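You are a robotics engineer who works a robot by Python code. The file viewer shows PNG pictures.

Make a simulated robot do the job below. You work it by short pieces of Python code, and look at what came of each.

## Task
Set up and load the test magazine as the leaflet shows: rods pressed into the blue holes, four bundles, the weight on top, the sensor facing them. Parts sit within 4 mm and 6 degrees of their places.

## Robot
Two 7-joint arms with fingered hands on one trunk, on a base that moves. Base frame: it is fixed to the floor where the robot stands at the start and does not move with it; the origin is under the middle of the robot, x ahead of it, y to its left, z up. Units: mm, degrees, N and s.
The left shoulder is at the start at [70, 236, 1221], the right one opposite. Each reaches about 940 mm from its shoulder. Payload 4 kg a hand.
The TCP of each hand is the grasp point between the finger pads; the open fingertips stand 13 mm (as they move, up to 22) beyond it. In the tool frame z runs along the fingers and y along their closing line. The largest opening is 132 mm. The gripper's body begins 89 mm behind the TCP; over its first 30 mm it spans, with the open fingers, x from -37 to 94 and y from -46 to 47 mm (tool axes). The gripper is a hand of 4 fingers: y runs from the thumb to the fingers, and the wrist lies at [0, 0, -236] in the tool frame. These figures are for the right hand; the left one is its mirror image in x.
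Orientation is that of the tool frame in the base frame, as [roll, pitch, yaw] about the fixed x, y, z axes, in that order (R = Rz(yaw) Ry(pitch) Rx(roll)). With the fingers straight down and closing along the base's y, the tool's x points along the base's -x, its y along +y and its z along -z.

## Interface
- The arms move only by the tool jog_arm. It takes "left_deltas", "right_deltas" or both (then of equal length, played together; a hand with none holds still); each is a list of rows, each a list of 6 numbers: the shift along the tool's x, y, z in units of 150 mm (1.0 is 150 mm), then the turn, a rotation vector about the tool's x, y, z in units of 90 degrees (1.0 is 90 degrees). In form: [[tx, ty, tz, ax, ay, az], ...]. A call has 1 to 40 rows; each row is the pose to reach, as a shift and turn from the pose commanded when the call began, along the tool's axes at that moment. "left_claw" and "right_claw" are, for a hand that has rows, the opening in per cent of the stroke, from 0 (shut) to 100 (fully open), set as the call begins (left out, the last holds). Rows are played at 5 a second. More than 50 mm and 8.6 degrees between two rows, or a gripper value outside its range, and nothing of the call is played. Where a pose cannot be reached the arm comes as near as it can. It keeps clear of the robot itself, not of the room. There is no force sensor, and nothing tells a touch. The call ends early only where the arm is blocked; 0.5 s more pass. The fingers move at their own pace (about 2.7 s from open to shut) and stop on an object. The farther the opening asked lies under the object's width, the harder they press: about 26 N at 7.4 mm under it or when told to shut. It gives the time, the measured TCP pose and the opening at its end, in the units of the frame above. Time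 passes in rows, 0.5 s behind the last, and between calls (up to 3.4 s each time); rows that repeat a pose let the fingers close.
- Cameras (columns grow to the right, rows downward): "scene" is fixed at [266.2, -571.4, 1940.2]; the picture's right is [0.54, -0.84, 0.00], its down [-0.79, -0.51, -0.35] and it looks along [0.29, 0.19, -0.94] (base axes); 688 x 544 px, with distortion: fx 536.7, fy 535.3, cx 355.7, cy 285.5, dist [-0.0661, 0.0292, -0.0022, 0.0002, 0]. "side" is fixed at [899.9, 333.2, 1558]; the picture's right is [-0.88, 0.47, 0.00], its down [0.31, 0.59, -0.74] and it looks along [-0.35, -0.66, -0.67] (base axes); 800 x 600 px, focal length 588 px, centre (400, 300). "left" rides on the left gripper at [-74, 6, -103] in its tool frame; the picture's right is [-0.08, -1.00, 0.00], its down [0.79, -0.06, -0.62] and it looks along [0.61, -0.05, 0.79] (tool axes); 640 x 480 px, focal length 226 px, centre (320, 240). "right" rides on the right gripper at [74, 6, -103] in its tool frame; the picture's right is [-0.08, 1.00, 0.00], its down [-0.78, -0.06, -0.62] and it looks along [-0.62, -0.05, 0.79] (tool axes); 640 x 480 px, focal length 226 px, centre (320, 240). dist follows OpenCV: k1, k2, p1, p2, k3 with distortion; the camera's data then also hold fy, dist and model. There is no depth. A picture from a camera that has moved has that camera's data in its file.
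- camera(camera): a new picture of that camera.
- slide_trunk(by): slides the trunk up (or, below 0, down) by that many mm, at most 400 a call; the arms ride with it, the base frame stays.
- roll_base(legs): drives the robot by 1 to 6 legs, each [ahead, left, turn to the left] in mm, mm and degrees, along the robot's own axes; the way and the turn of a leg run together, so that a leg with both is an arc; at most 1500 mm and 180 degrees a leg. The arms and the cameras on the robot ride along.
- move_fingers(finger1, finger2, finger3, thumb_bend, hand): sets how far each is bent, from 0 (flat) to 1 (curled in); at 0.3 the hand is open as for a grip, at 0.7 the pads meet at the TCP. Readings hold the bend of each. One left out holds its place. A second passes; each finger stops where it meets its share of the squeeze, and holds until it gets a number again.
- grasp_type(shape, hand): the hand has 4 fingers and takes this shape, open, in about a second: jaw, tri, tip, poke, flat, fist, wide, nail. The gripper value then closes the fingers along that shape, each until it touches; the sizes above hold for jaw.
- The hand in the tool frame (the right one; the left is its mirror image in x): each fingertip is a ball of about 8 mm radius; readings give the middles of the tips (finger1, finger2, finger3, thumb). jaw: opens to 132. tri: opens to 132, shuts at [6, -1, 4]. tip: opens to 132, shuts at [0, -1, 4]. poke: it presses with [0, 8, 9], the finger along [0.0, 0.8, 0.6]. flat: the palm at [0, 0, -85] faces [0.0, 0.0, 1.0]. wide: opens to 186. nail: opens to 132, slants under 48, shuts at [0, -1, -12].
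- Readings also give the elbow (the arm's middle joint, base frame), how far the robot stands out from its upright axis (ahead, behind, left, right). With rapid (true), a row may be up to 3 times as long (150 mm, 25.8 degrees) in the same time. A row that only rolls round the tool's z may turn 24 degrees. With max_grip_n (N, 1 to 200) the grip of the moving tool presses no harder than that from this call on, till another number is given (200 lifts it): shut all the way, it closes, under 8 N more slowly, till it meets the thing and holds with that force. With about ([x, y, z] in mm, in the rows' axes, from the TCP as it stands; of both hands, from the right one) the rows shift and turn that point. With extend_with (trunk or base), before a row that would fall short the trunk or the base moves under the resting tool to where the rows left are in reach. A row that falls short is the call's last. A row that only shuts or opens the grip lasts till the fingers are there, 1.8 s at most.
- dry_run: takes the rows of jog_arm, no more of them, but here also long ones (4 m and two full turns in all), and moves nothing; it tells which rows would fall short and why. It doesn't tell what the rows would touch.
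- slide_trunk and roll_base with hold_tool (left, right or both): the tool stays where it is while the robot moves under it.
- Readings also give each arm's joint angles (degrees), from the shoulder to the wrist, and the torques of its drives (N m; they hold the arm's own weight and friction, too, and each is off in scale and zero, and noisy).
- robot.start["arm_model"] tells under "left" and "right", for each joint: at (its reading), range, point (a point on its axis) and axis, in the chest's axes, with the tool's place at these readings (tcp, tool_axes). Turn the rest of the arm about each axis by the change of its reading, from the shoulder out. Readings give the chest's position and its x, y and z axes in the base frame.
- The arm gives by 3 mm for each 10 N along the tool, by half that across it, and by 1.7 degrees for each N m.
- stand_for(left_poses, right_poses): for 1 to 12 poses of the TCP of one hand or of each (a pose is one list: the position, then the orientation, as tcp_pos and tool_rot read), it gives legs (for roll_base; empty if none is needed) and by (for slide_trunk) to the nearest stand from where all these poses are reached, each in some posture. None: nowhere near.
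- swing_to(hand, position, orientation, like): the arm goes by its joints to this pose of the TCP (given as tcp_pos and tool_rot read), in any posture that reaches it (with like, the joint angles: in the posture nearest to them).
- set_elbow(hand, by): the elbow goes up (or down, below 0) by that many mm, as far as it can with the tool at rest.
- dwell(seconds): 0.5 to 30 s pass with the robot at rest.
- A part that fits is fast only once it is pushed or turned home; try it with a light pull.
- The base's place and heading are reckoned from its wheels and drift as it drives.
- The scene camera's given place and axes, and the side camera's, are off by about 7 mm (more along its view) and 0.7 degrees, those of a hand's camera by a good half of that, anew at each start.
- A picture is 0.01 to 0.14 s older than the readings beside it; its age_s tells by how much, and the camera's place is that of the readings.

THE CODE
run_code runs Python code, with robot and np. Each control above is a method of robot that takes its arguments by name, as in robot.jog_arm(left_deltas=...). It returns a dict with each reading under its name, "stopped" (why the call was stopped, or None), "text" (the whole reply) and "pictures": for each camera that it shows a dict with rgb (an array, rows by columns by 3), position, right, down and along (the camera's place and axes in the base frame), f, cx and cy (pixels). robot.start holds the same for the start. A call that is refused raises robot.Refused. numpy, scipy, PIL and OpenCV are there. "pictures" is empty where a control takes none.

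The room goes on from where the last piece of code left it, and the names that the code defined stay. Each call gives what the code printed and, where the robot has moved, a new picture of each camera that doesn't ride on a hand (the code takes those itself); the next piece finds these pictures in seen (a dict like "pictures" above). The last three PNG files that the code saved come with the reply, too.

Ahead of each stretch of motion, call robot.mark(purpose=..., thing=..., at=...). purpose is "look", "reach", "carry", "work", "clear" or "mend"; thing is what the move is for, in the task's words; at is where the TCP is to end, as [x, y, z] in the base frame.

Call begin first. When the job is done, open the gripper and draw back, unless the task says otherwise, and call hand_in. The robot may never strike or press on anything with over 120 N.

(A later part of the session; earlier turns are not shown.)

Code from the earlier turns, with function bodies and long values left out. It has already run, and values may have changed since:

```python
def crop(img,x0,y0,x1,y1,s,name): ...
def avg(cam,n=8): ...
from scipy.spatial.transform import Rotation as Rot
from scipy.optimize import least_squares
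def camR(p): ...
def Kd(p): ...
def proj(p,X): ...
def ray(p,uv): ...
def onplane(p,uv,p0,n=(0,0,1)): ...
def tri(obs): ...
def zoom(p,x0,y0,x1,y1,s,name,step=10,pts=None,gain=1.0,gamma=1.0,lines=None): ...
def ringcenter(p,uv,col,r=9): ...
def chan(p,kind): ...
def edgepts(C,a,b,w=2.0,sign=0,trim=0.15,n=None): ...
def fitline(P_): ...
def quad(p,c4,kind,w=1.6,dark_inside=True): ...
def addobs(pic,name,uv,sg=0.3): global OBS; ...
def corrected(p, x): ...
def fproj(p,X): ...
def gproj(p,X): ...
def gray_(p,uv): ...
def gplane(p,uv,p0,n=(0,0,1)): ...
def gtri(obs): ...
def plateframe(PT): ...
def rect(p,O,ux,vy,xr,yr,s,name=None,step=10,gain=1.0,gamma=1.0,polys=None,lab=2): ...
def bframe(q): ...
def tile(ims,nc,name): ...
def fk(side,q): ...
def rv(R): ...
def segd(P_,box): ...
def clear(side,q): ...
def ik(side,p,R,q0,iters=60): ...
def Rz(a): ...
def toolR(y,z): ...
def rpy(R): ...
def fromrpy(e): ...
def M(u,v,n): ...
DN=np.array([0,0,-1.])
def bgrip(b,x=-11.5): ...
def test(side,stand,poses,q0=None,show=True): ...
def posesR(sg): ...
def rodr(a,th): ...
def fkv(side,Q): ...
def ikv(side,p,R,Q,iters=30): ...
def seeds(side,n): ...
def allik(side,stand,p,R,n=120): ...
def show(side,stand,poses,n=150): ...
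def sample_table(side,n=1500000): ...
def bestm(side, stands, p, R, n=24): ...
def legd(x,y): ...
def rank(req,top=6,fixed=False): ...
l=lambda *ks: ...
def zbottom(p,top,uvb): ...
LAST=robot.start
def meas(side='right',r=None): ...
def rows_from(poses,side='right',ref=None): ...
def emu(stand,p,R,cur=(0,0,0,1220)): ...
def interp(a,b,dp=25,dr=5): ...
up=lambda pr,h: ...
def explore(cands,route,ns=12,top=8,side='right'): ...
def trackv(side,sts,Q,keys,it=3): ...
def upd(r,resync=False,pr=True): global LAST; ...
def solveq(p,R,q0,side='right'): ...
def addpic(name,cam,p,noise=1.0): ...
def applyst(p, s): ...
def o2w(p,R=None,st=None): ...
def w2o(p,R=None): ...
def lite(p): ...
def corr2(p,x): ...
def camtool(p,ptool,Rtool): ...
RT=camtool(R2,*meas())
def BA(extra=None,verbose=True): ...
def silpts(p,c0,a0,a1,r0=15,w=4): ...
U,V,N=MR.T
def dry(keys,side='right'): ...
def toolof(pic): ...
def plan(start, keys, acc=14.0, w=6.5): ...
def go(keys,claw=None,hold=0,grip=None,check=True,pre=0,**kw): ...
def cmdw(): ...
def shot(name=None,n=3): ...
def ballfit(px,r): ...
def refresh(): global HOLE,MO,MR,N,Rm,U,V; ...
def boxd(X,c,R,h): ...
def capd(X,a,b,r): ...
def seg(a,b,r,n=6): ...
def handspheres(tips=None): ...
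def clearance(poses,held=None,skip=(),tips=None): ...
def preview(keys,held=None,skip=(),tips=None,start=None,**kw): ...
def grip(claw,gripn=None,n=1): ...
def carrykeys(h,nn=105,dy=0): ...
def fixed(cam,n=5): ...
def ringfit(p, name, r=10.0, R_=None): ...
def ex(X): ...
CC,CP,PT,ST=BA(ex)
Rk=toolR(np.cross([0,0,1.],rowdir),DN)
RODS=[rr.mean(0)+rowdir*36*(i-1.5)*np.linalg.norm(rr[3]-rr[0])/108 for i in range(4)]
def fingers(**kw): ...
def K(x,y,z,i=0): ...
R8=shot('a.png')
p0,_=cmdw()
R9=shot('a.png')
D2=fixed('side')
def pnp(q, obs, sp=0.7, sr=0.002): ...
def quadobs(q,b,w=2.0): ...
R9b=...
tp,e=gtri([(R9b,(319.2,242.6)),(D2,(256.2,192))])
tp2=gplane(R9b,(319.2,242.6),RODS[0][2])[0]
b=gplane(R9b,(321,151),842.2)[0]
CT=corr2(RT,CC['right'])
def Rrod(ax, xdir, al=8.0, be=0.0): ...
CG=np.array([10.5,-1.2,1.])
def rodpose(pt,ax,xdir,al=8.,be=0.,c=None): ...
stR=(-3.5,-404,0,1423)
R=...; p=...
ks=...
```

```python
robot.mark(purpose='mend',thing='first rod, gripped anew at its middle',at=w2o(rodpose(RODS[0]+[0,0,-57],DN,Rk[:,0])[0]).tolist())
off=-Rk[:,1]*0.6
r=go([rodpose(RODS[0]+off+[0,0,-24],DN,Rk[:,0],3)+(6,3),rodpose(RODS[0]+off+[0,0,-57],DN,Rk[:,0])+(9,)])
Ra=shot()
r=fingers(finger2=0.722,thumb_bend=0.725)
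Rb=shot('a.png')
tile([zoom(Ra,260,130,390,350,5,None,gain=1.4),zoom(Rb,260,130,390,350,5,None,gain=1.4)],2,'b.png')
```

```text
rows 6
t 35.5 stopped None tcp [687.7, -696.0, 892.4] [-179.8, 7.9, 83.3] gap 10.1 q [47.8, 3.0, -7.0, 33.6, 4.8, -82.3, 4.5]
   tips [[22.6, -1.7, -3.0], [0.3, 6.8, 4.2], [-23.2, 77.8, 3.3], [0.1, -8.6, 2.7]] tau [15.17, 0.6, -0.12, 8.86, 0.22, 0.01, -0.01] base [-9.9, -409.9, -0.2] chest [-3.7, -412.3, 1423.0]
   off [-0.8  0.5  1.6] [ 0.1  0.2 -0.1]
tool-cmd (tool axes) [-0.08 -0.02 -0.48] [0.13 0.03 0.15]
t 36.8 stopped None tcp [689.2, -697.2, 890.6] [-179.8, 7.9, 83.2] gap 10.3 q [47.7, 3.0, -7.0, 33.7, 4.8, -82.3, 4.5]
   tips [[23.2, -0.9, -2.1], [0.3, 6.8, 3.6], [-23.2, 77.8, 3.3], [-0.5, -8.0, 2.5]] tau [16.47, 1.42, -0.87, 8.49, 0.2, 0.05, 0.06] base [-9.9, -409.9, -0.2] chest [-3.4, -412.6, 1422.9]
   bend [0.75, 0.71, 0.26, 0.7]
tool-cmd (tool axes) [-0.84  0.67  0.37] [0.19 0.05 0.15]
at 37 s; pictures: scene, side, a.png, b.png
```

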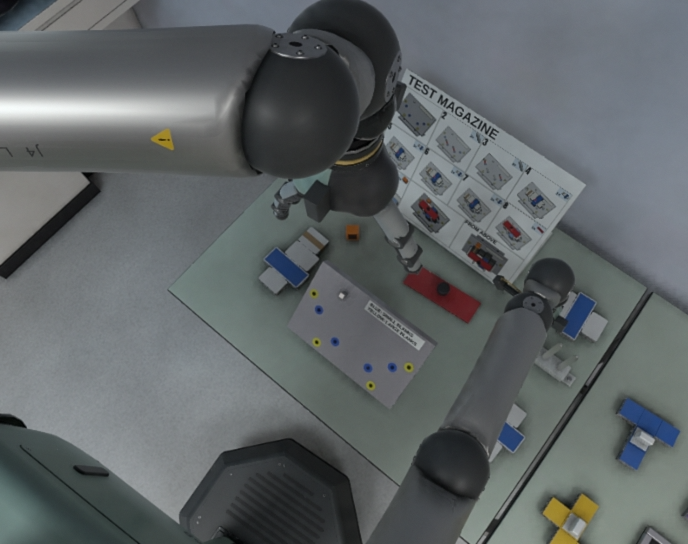

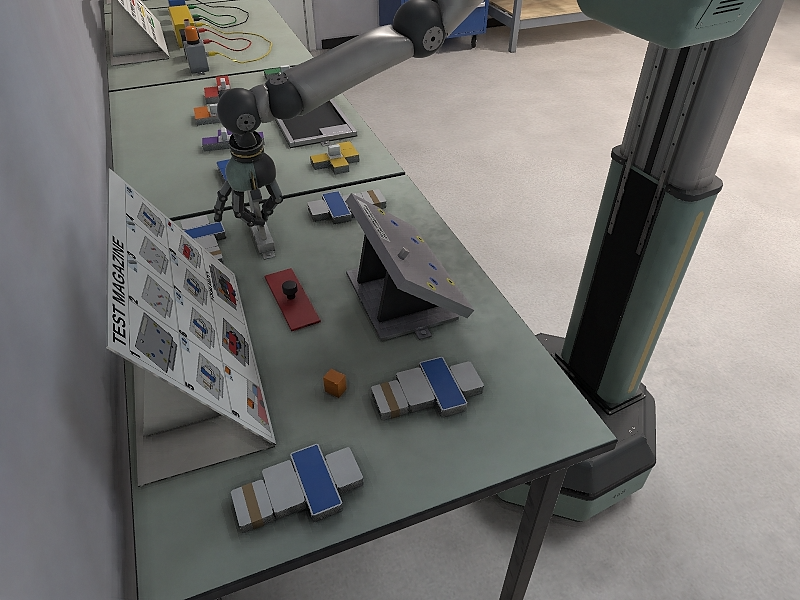

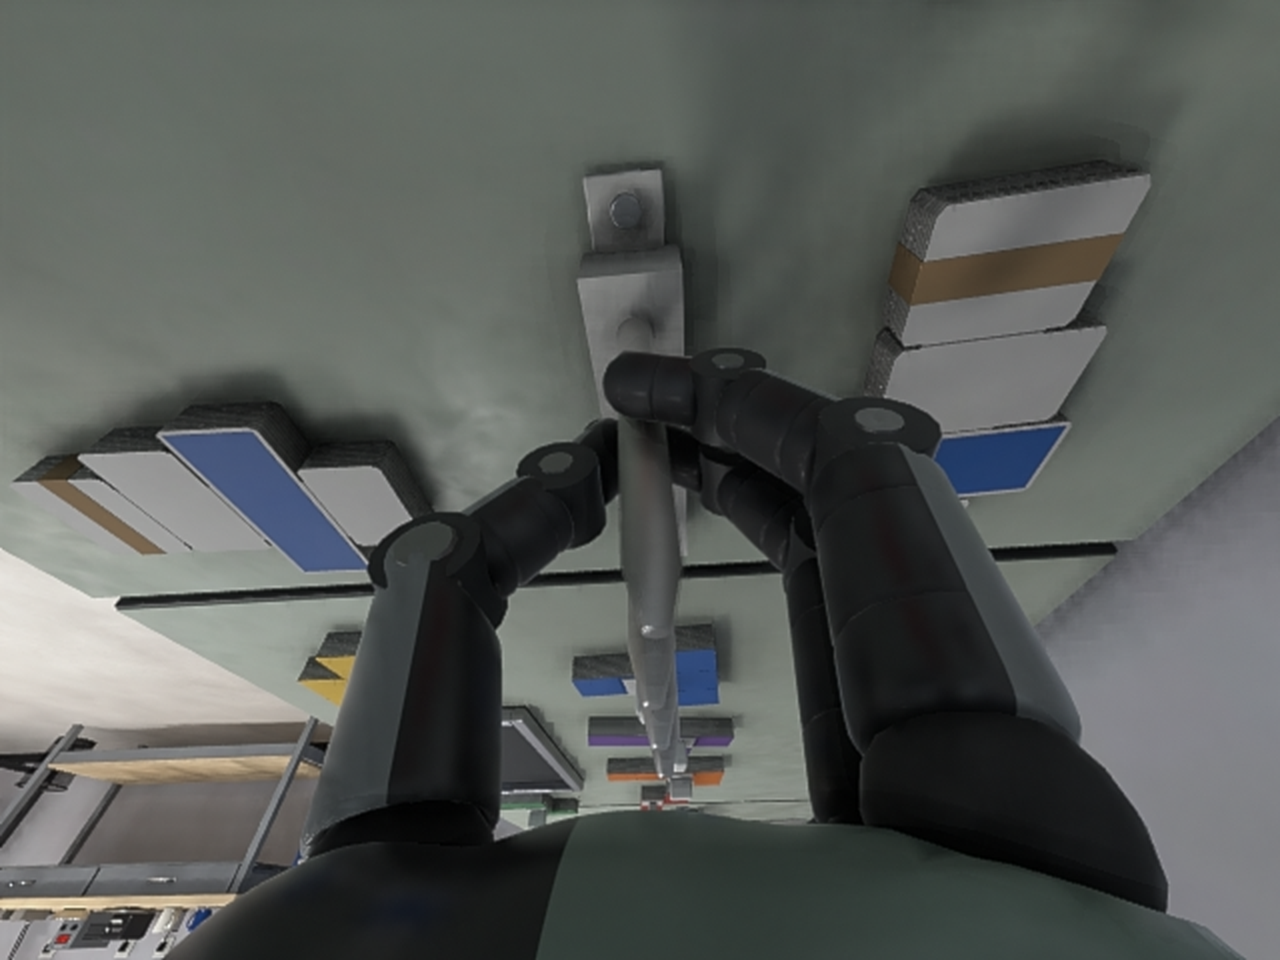

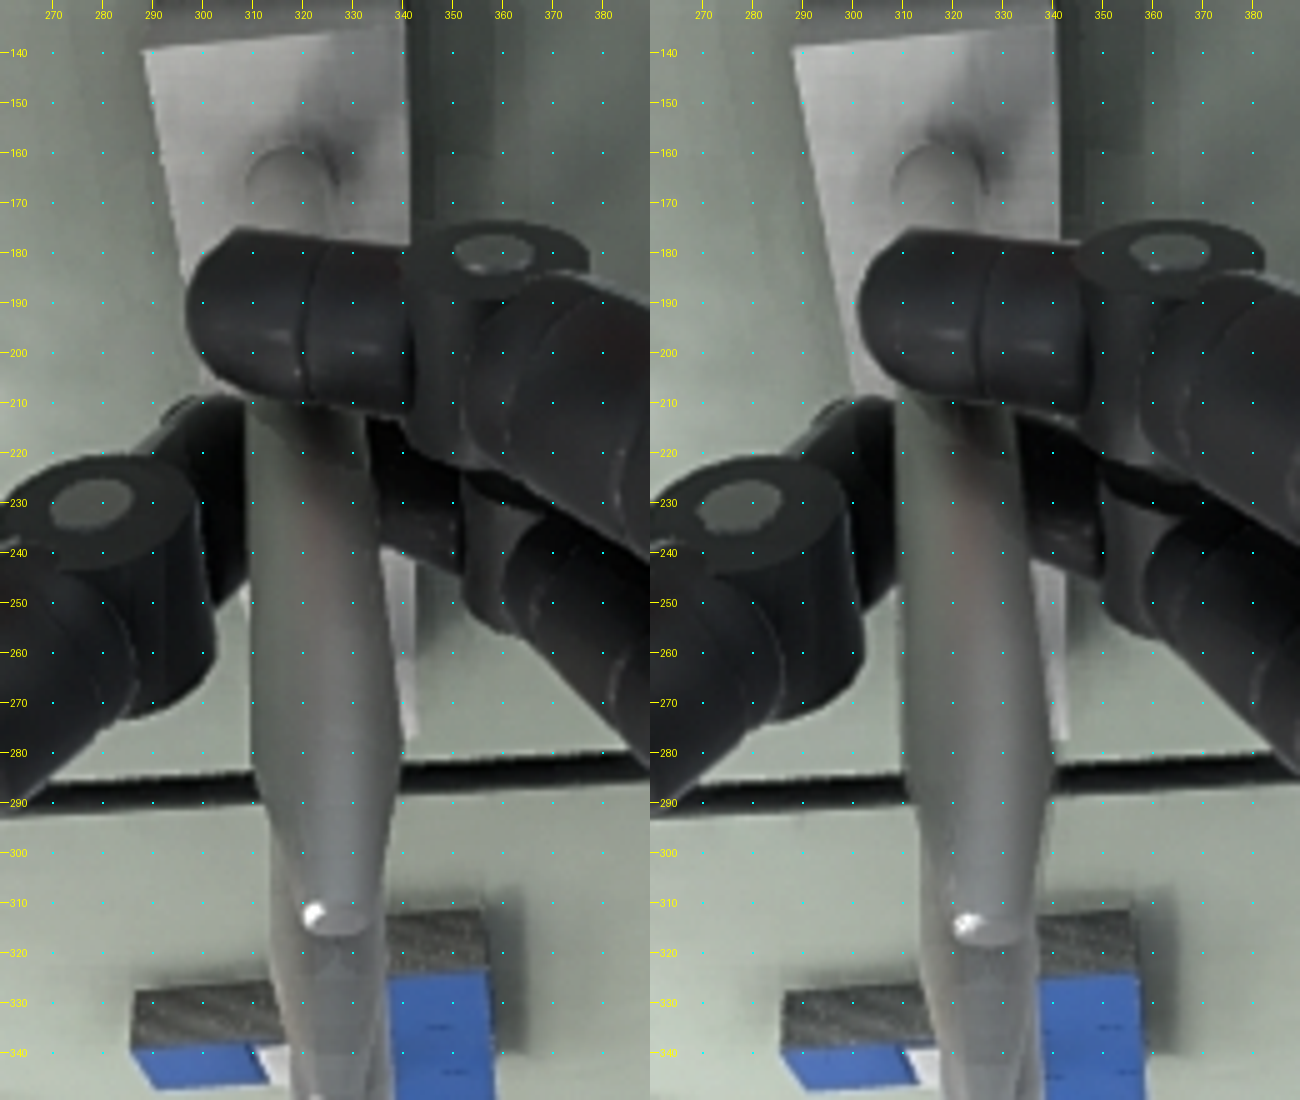

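```python
p0,R0_=cmdw()
r=go([(p0+[0,0,10],R0_,4)]);print(r['right_bend'])
Rc_=shot();D2=fixed('side')
tile([zoom(Rb,260,130,390,350,5,None,gain=1.4),zoom(Rc_,260,130,390,350,5,None,gain=1.4)],2,'b.png')
zoom(D2,210,150,310,265,8,'c.png',gain=1.4)
```

```text
rows 3
t 38.0 stopped None tcp [688.3, -695.6, 901.2] [-179.9, 7.9, 83.2] gap 9.4 q [46.8, 3.2, -7.2, 37.3, 5.0, -84.8, 4.4]
   tips [[23.5, 3.3, -0.2], [-0.4, 9.1, 4.3], [-23.2, 77.8, 3.3], [-0.1, -4.0, -0.4]] tau [15.92, 0.65, -0.7, 9.06, 0.28, 0.03, -0.03] base [-9.9, -409.9, -0.2] chest [-3.4, -412.6, 1423.0]
   off [-0.2  0.9  0.4] [ 0.1  0.1 -0.2]
[0.73, 0.7, 0.26, 0.73]
tool-cmd (tool axes) [ 0.18 -0.73  0.21] [0.2  0.11 0.13]
at 38 s; pictures: scene, side, b.png, c.png
```

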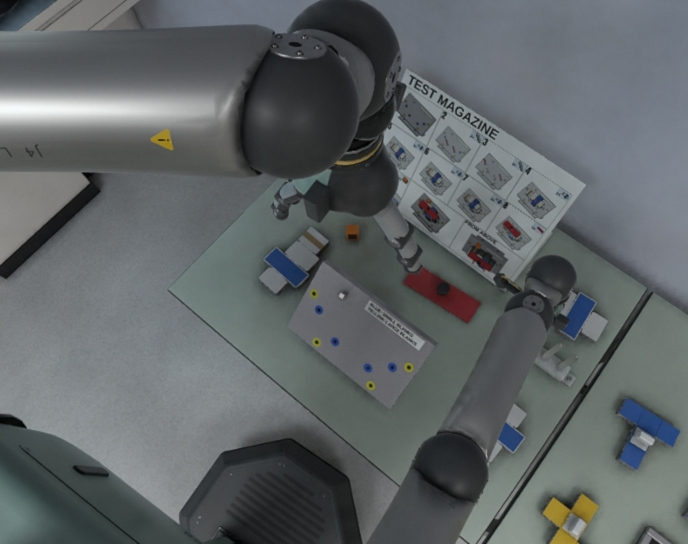

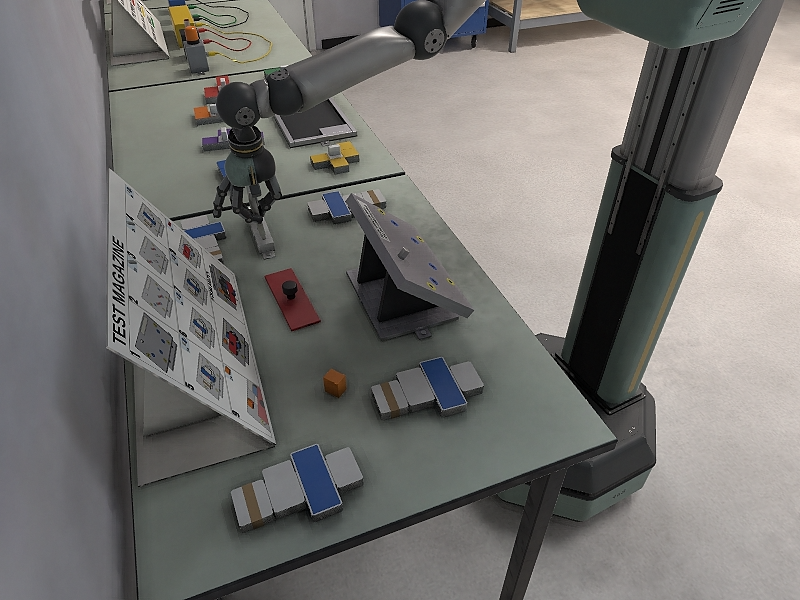

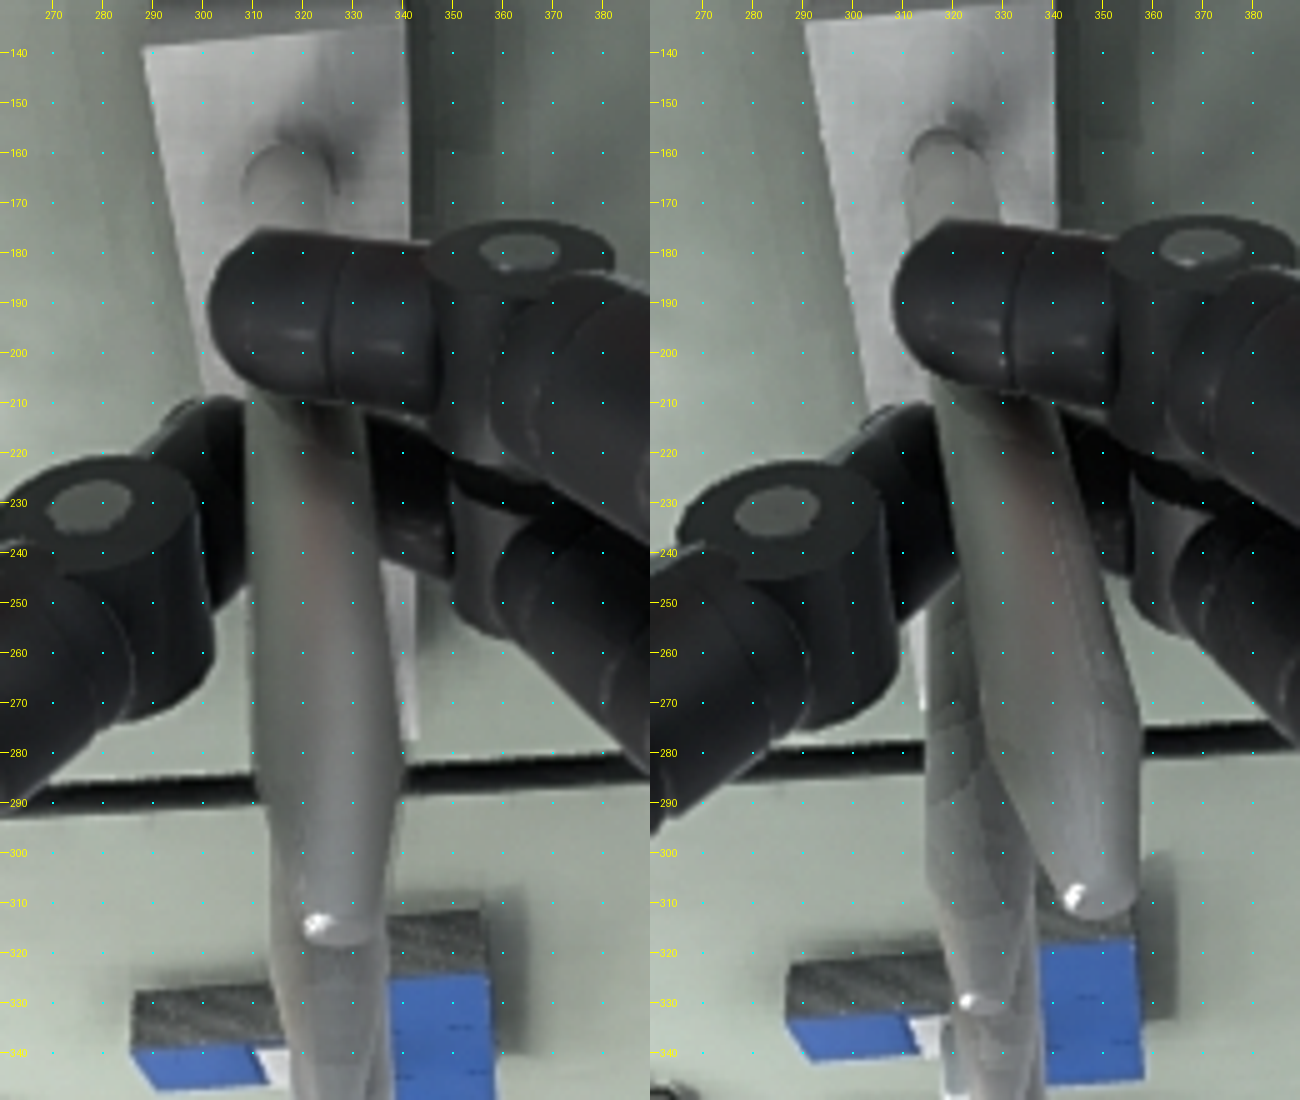

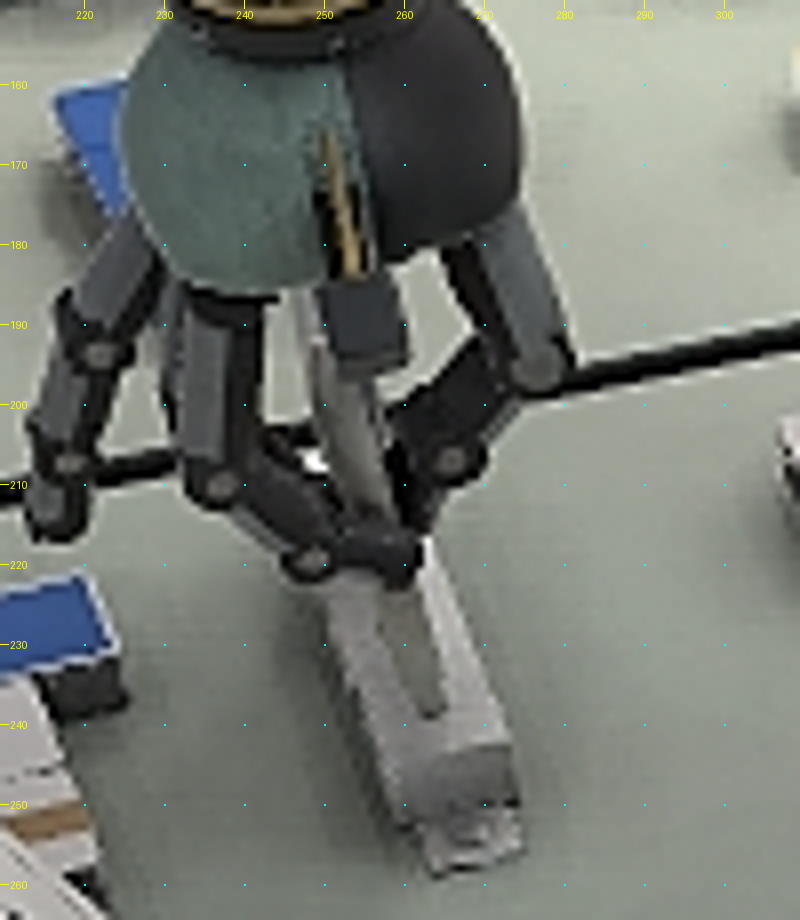

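```python
r=upd(robot.dwell(seconds=2));print(r['right_bend'])
Rd=shot();D2=fixed('side')
tile([zoom(Rc_,260,130,400,350,5,None,gain=1.4),zoom(Rd,260,130,400,350,5,None,gain=1.4)],2,'b.png')
zoom(D2,210,150,310,265,8,'c.png',gain=1.4)
```

```text
t 40.0 stopped None tcp [688.3, -695.5, 901.1] [-179.8, 7.9, 83.2] gap 9.8 q [46.8, 3.2, -7.2, 37.2, 5.1, -84.8, 4.4]
   tips [[22.9, 2.1, -1.8], [0.0, 6.9, 4.4], [-23.2, 77.8, 3.3], [0.3, -5.4, 1.7]] tau [16.71, 0.67, -0.53, 8.93, 0.13, 0.0, -0.04] base [-9.9, -409.9, -0.2] chest [-3.3, -412.6, 1423.0]
[0.74, 0.71, 0.26, 0.72]
tool-cmd (tool axes) [ 0.32 -0.76  0.32] [0.21 0.07 0.12]
at 40 s; pictures: scene, side, b.png, c.png
```

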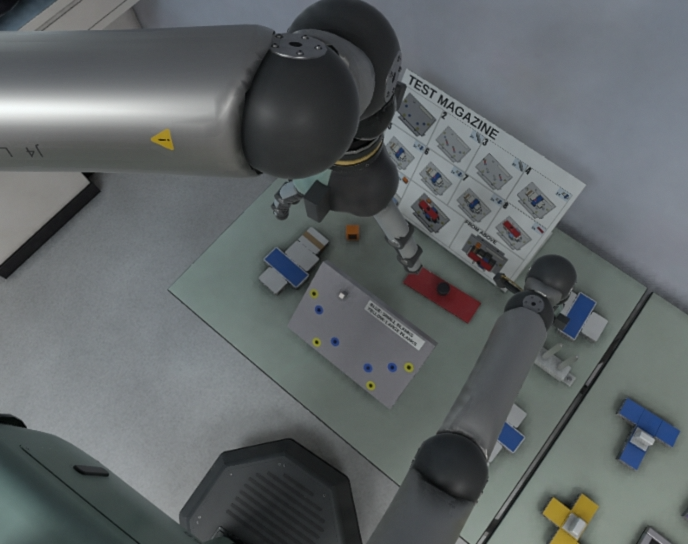

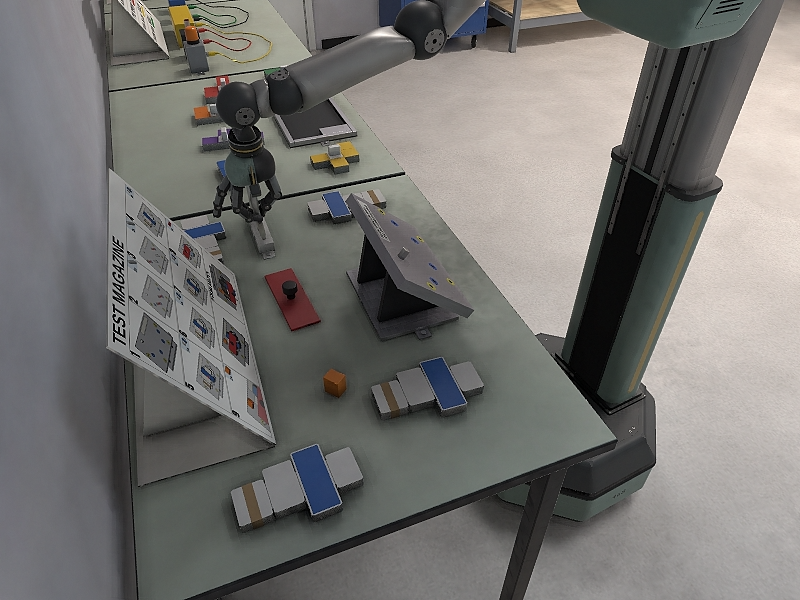

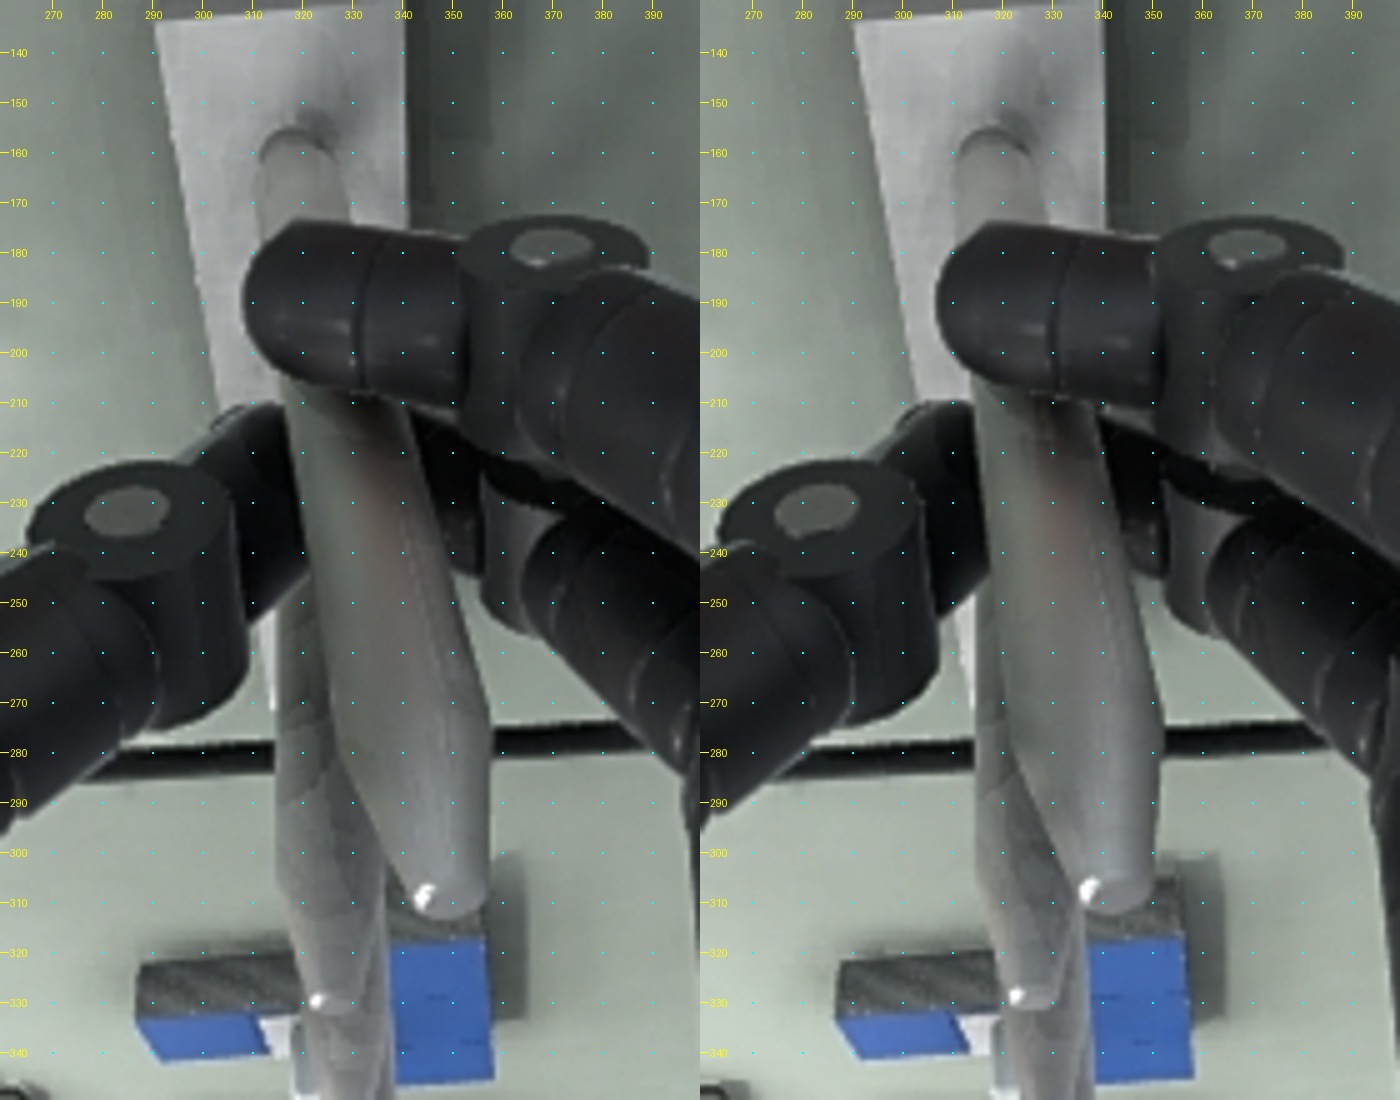

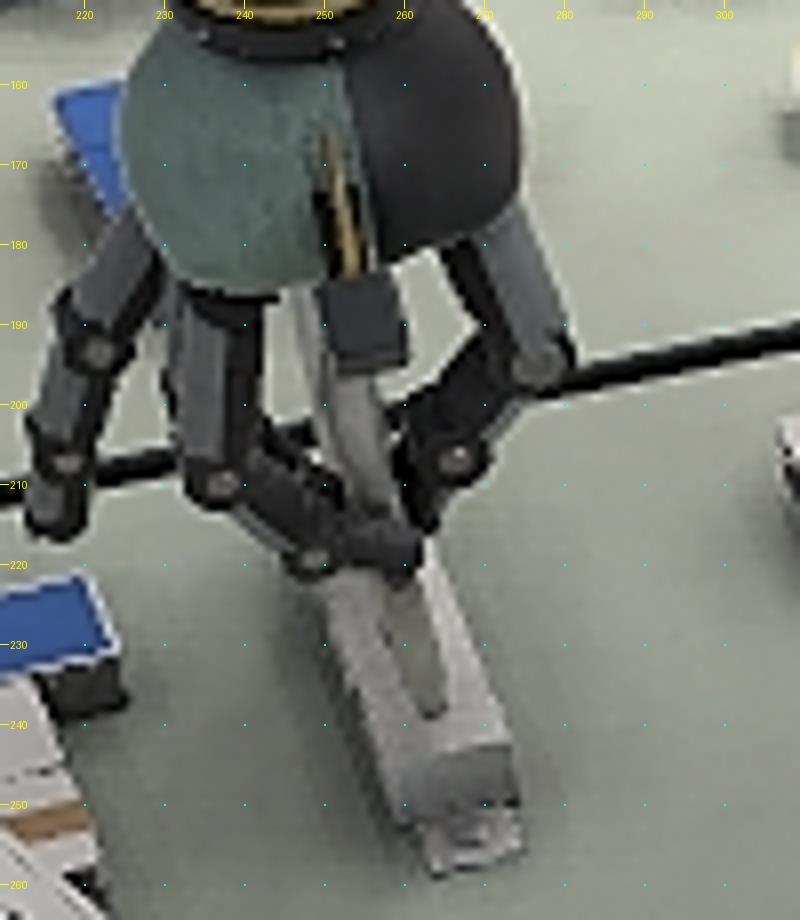

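```python
robot.mark(purpose='carry',thing='first rod to the lower left blue hole',at=w2o(M(*HOLE['B2'],48)).tolist())
p0,R0_=cmdw()
r=go([(p0+[0,0,14],R0_,5,4),(p0+[0,0,45]+Rk[:,0]*14,R0_,8)]);print(r['right_bend'])
Re=shot('a.png');D2=fixed('side')
tile([zoom(Rd,260,130,400,350,5,None,gain=1.4),zoom(Re,260,130,400,350,5,None,gain=1.4)],2,'b.png')
zoom(D2,210,150,310,265,8,'c.png',gain=1.4)
```

```text
rows 8
t 42.1 stopped None tcp [689.5, -682.9, 947.4] [-179.9, 7.9, 83.2] gap 8.9 q [45.7, 3.1, -8.4, 46.5, 5.9, -93.1, 4.5]
   tips [[23.1, -1.3, -0.6], [-0.1, 5.7, 3.2], [-23.2, 77.8, 3.3], [0.6, -7.4, 2.6]] tau [16.75, 0.4, 0.22, 8.99, 0.19, 0.02, -0.01] base [-9.9, -409.9, -0.2] chest [-3.4, -412.5, 1423.0]
   off [-0.6 -0.3  1.6] [ 0.1  0.1 -0.2]
[0.75, 0.71, 0.26, 0.71]
tool-cmd (tool axes) [-0.16  0.17 -1.46] [0.11 0.1  0.25]
at 42 s; pictures: scene, side, a.png, b.png, c.png
```

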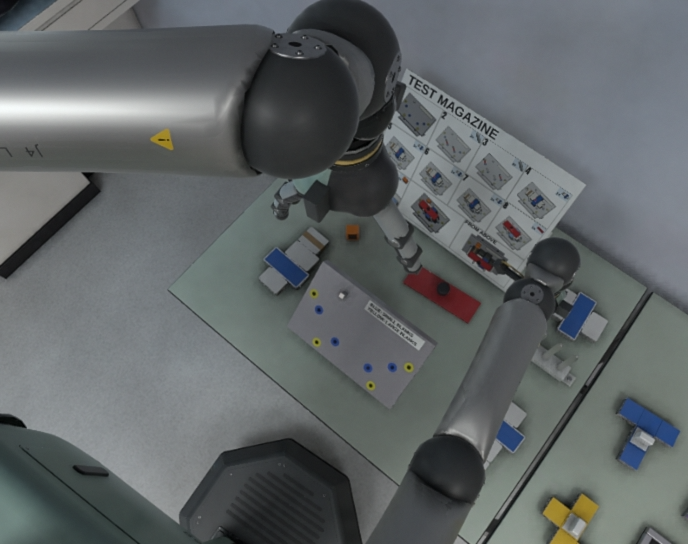

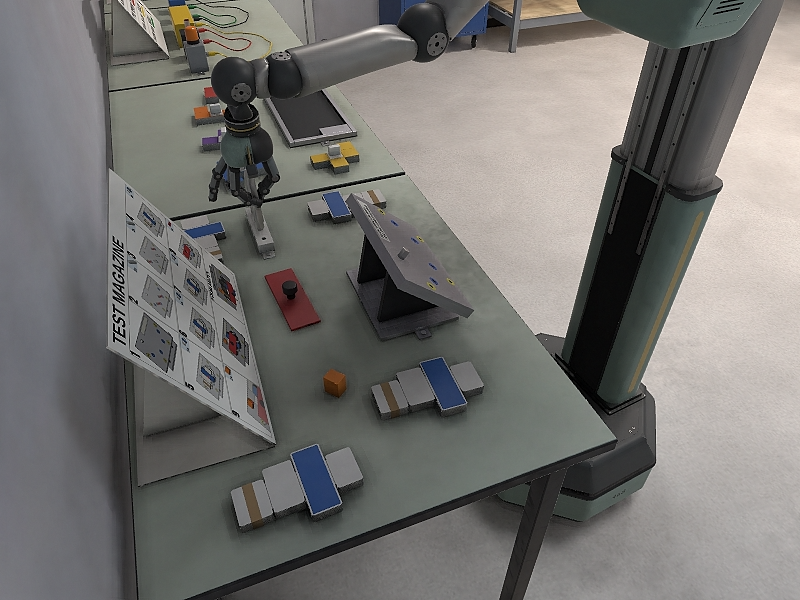

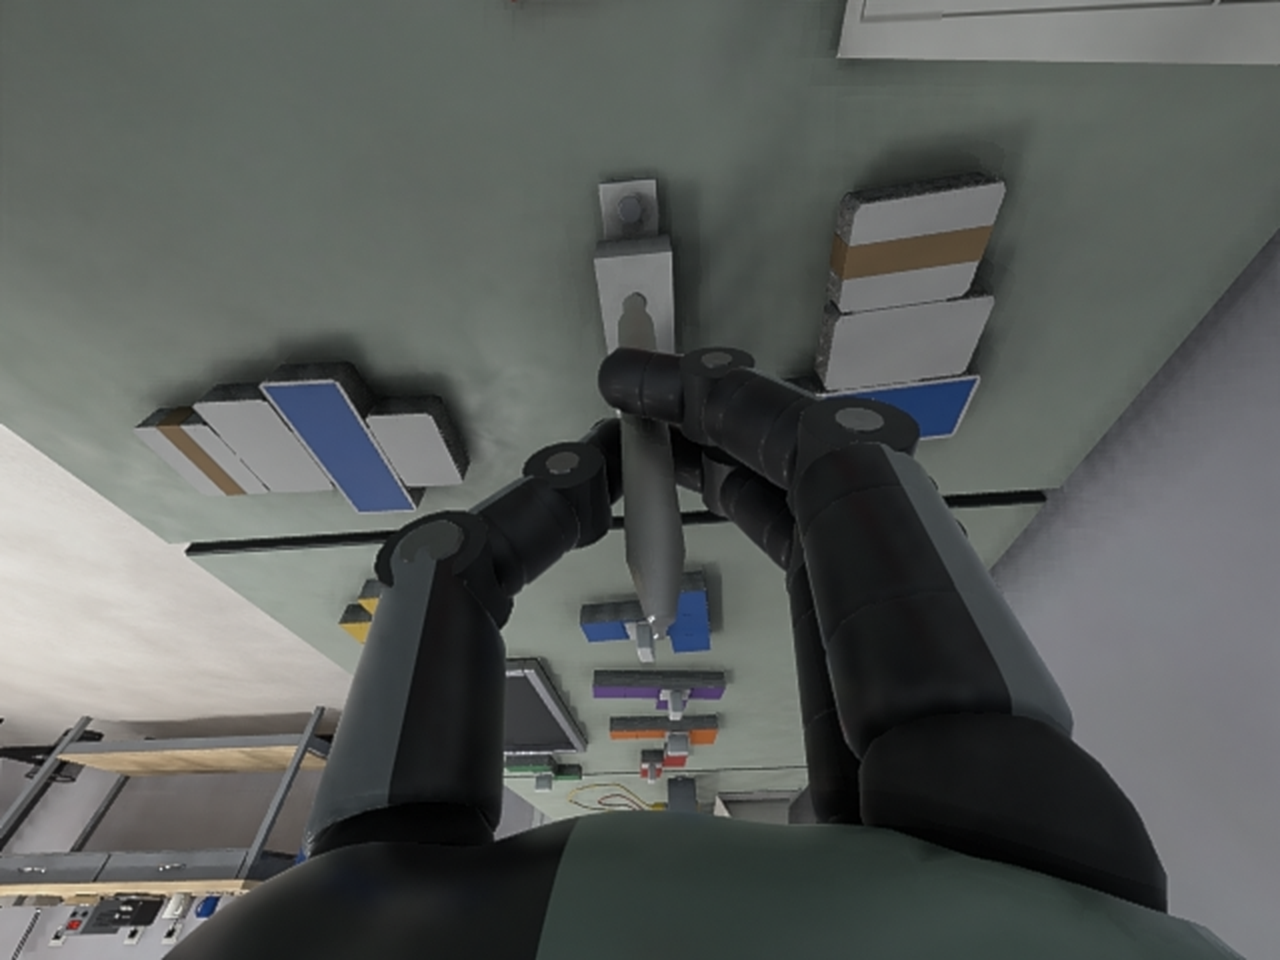

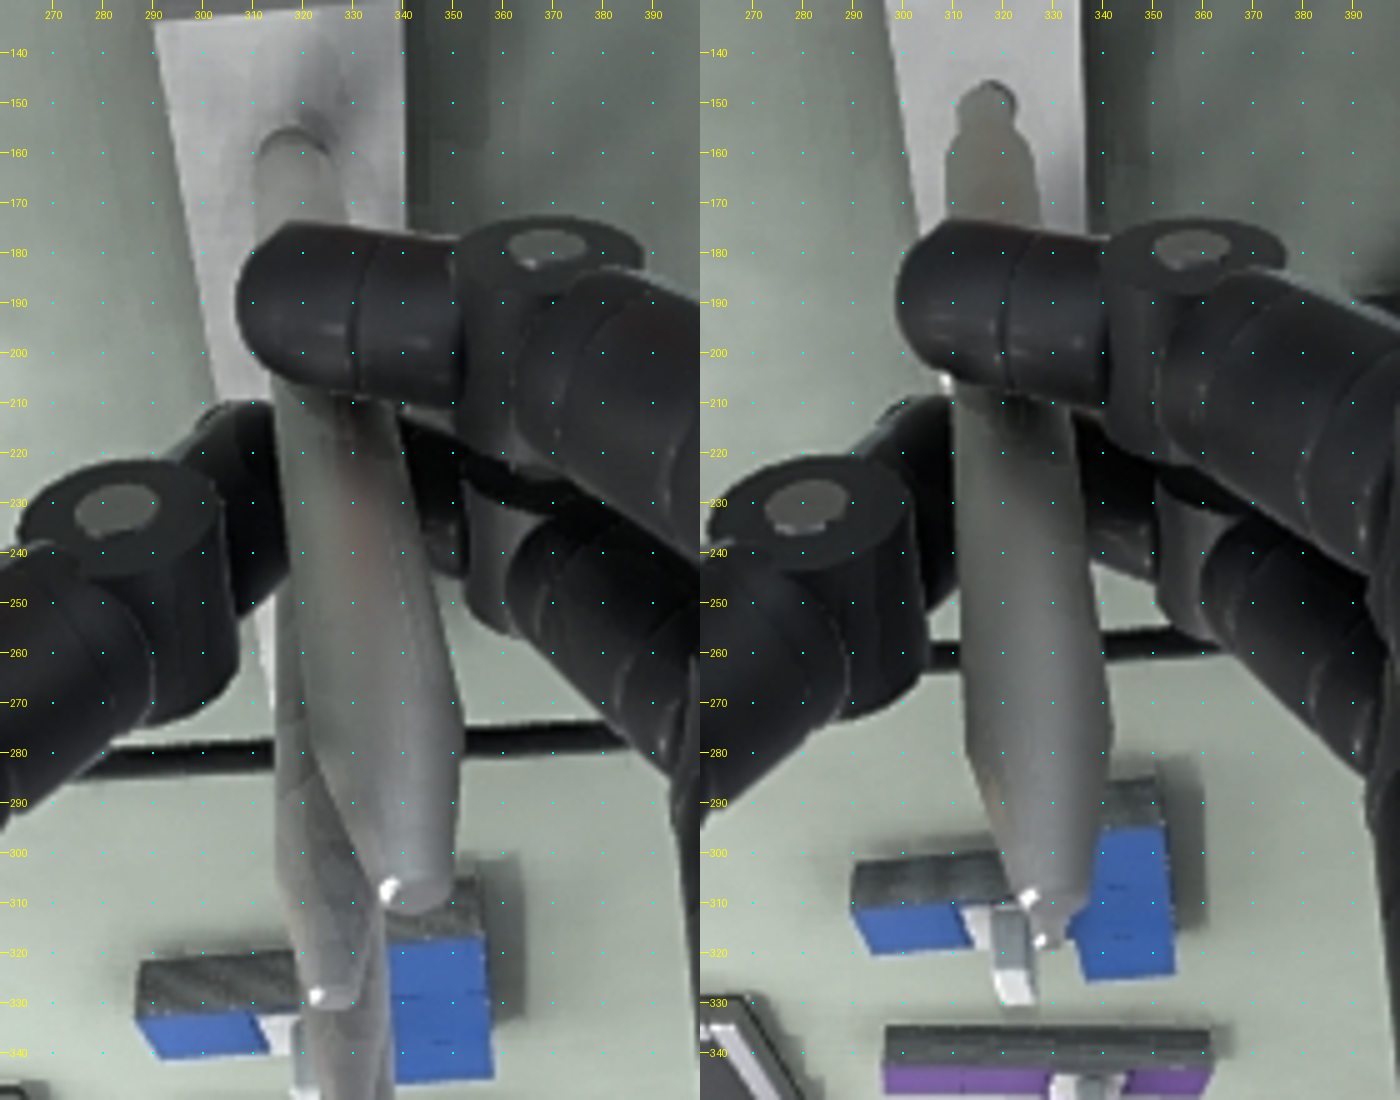

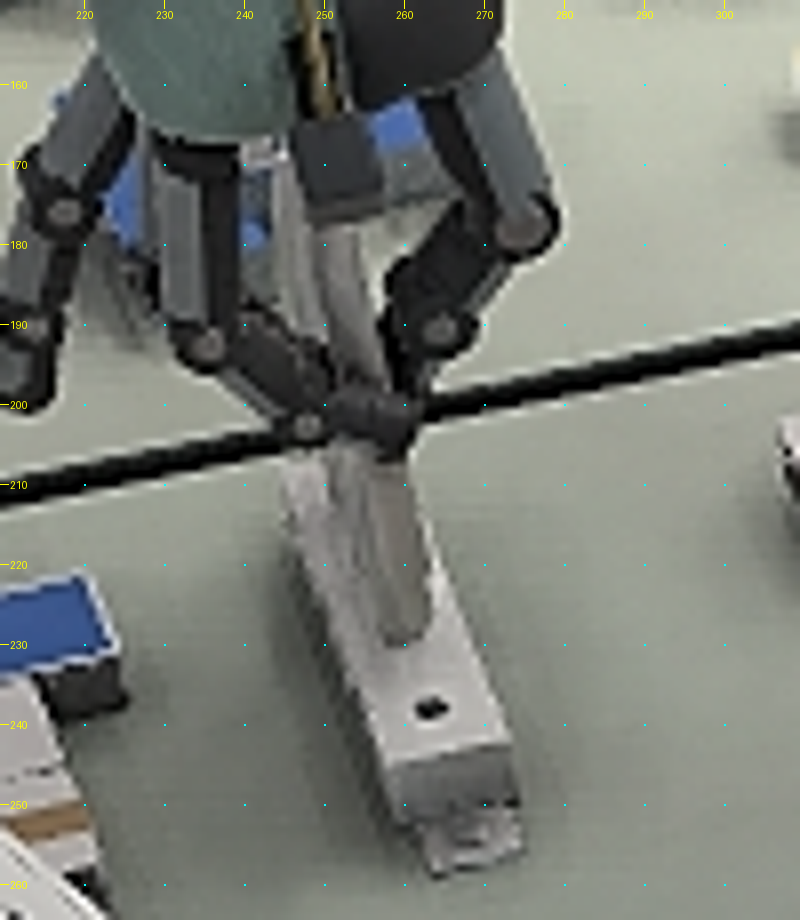

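```python
a8=np.array([np.sin(np.radians(8)),0,np.cos(np.radians(8))])
RODH=np.array(seg(CG-a8*48,CG+a8*58,6,12))
def carrykeys(h,nn):
    u,v=HOLE[h];p0,R0_=cmdw()
    return [(p0+[-10,10,45],R0_,20,30),rodpose(M(115,70,125),-N,-U)+(36,90),rodpose(M(u,v,nn+18),-N,-U)+(32,18),rodpose(M(u,v,nn),-N,-U)+(10,)]
k=carrykeys('B2',80);preview(k,RODH,skip=('foot',))
r=go(k,w=6);print(r['right_bend'])
Rf=shot('a.png');D2=fixed('side')
zoom(Rf,260,130,400,350,6,'b.png',gain=1.4)
zoom(D2,410,185,520,290,9,'c.png',gain=1.4)
```

```text
clearance 18 rows {'hand:rack1': (26.7, 0), 'held:plate': (15.7, 8)}
rows 18
t 46.7 stopped None tcp [412.5, -389.7, 962.0] [139.8, 6.2, 78.9] gap 9.3 q [37.1, 13.9, -89.9, 108.9, -6.9, -107.0, 101.6]
   tips [[23.6, 1.0, -1.5], [-0.2, 5.5, 3.0], [-23.2, 77.8, 3.3], [0.6, -7.4, 2.6]] tau [9.53, -4.03, 5.83, 7.02, 0.43, -0.14, 0.09] base [-9.9, -409.9, -0.2] chest [-4.6, -412.1, 1422.8]
   off [ 0.6 -1.4 -0.9] [-0.1  0.1  0.2]
[0.74, 0.72, 0.26, 0.71]
tool-cmd (tool axes) [-1.59 -0.72  1.2 ] [ 0.05  0.03 -0.42]
at 47 s; pictures: scene, side, a.png, b.png, c.png
```

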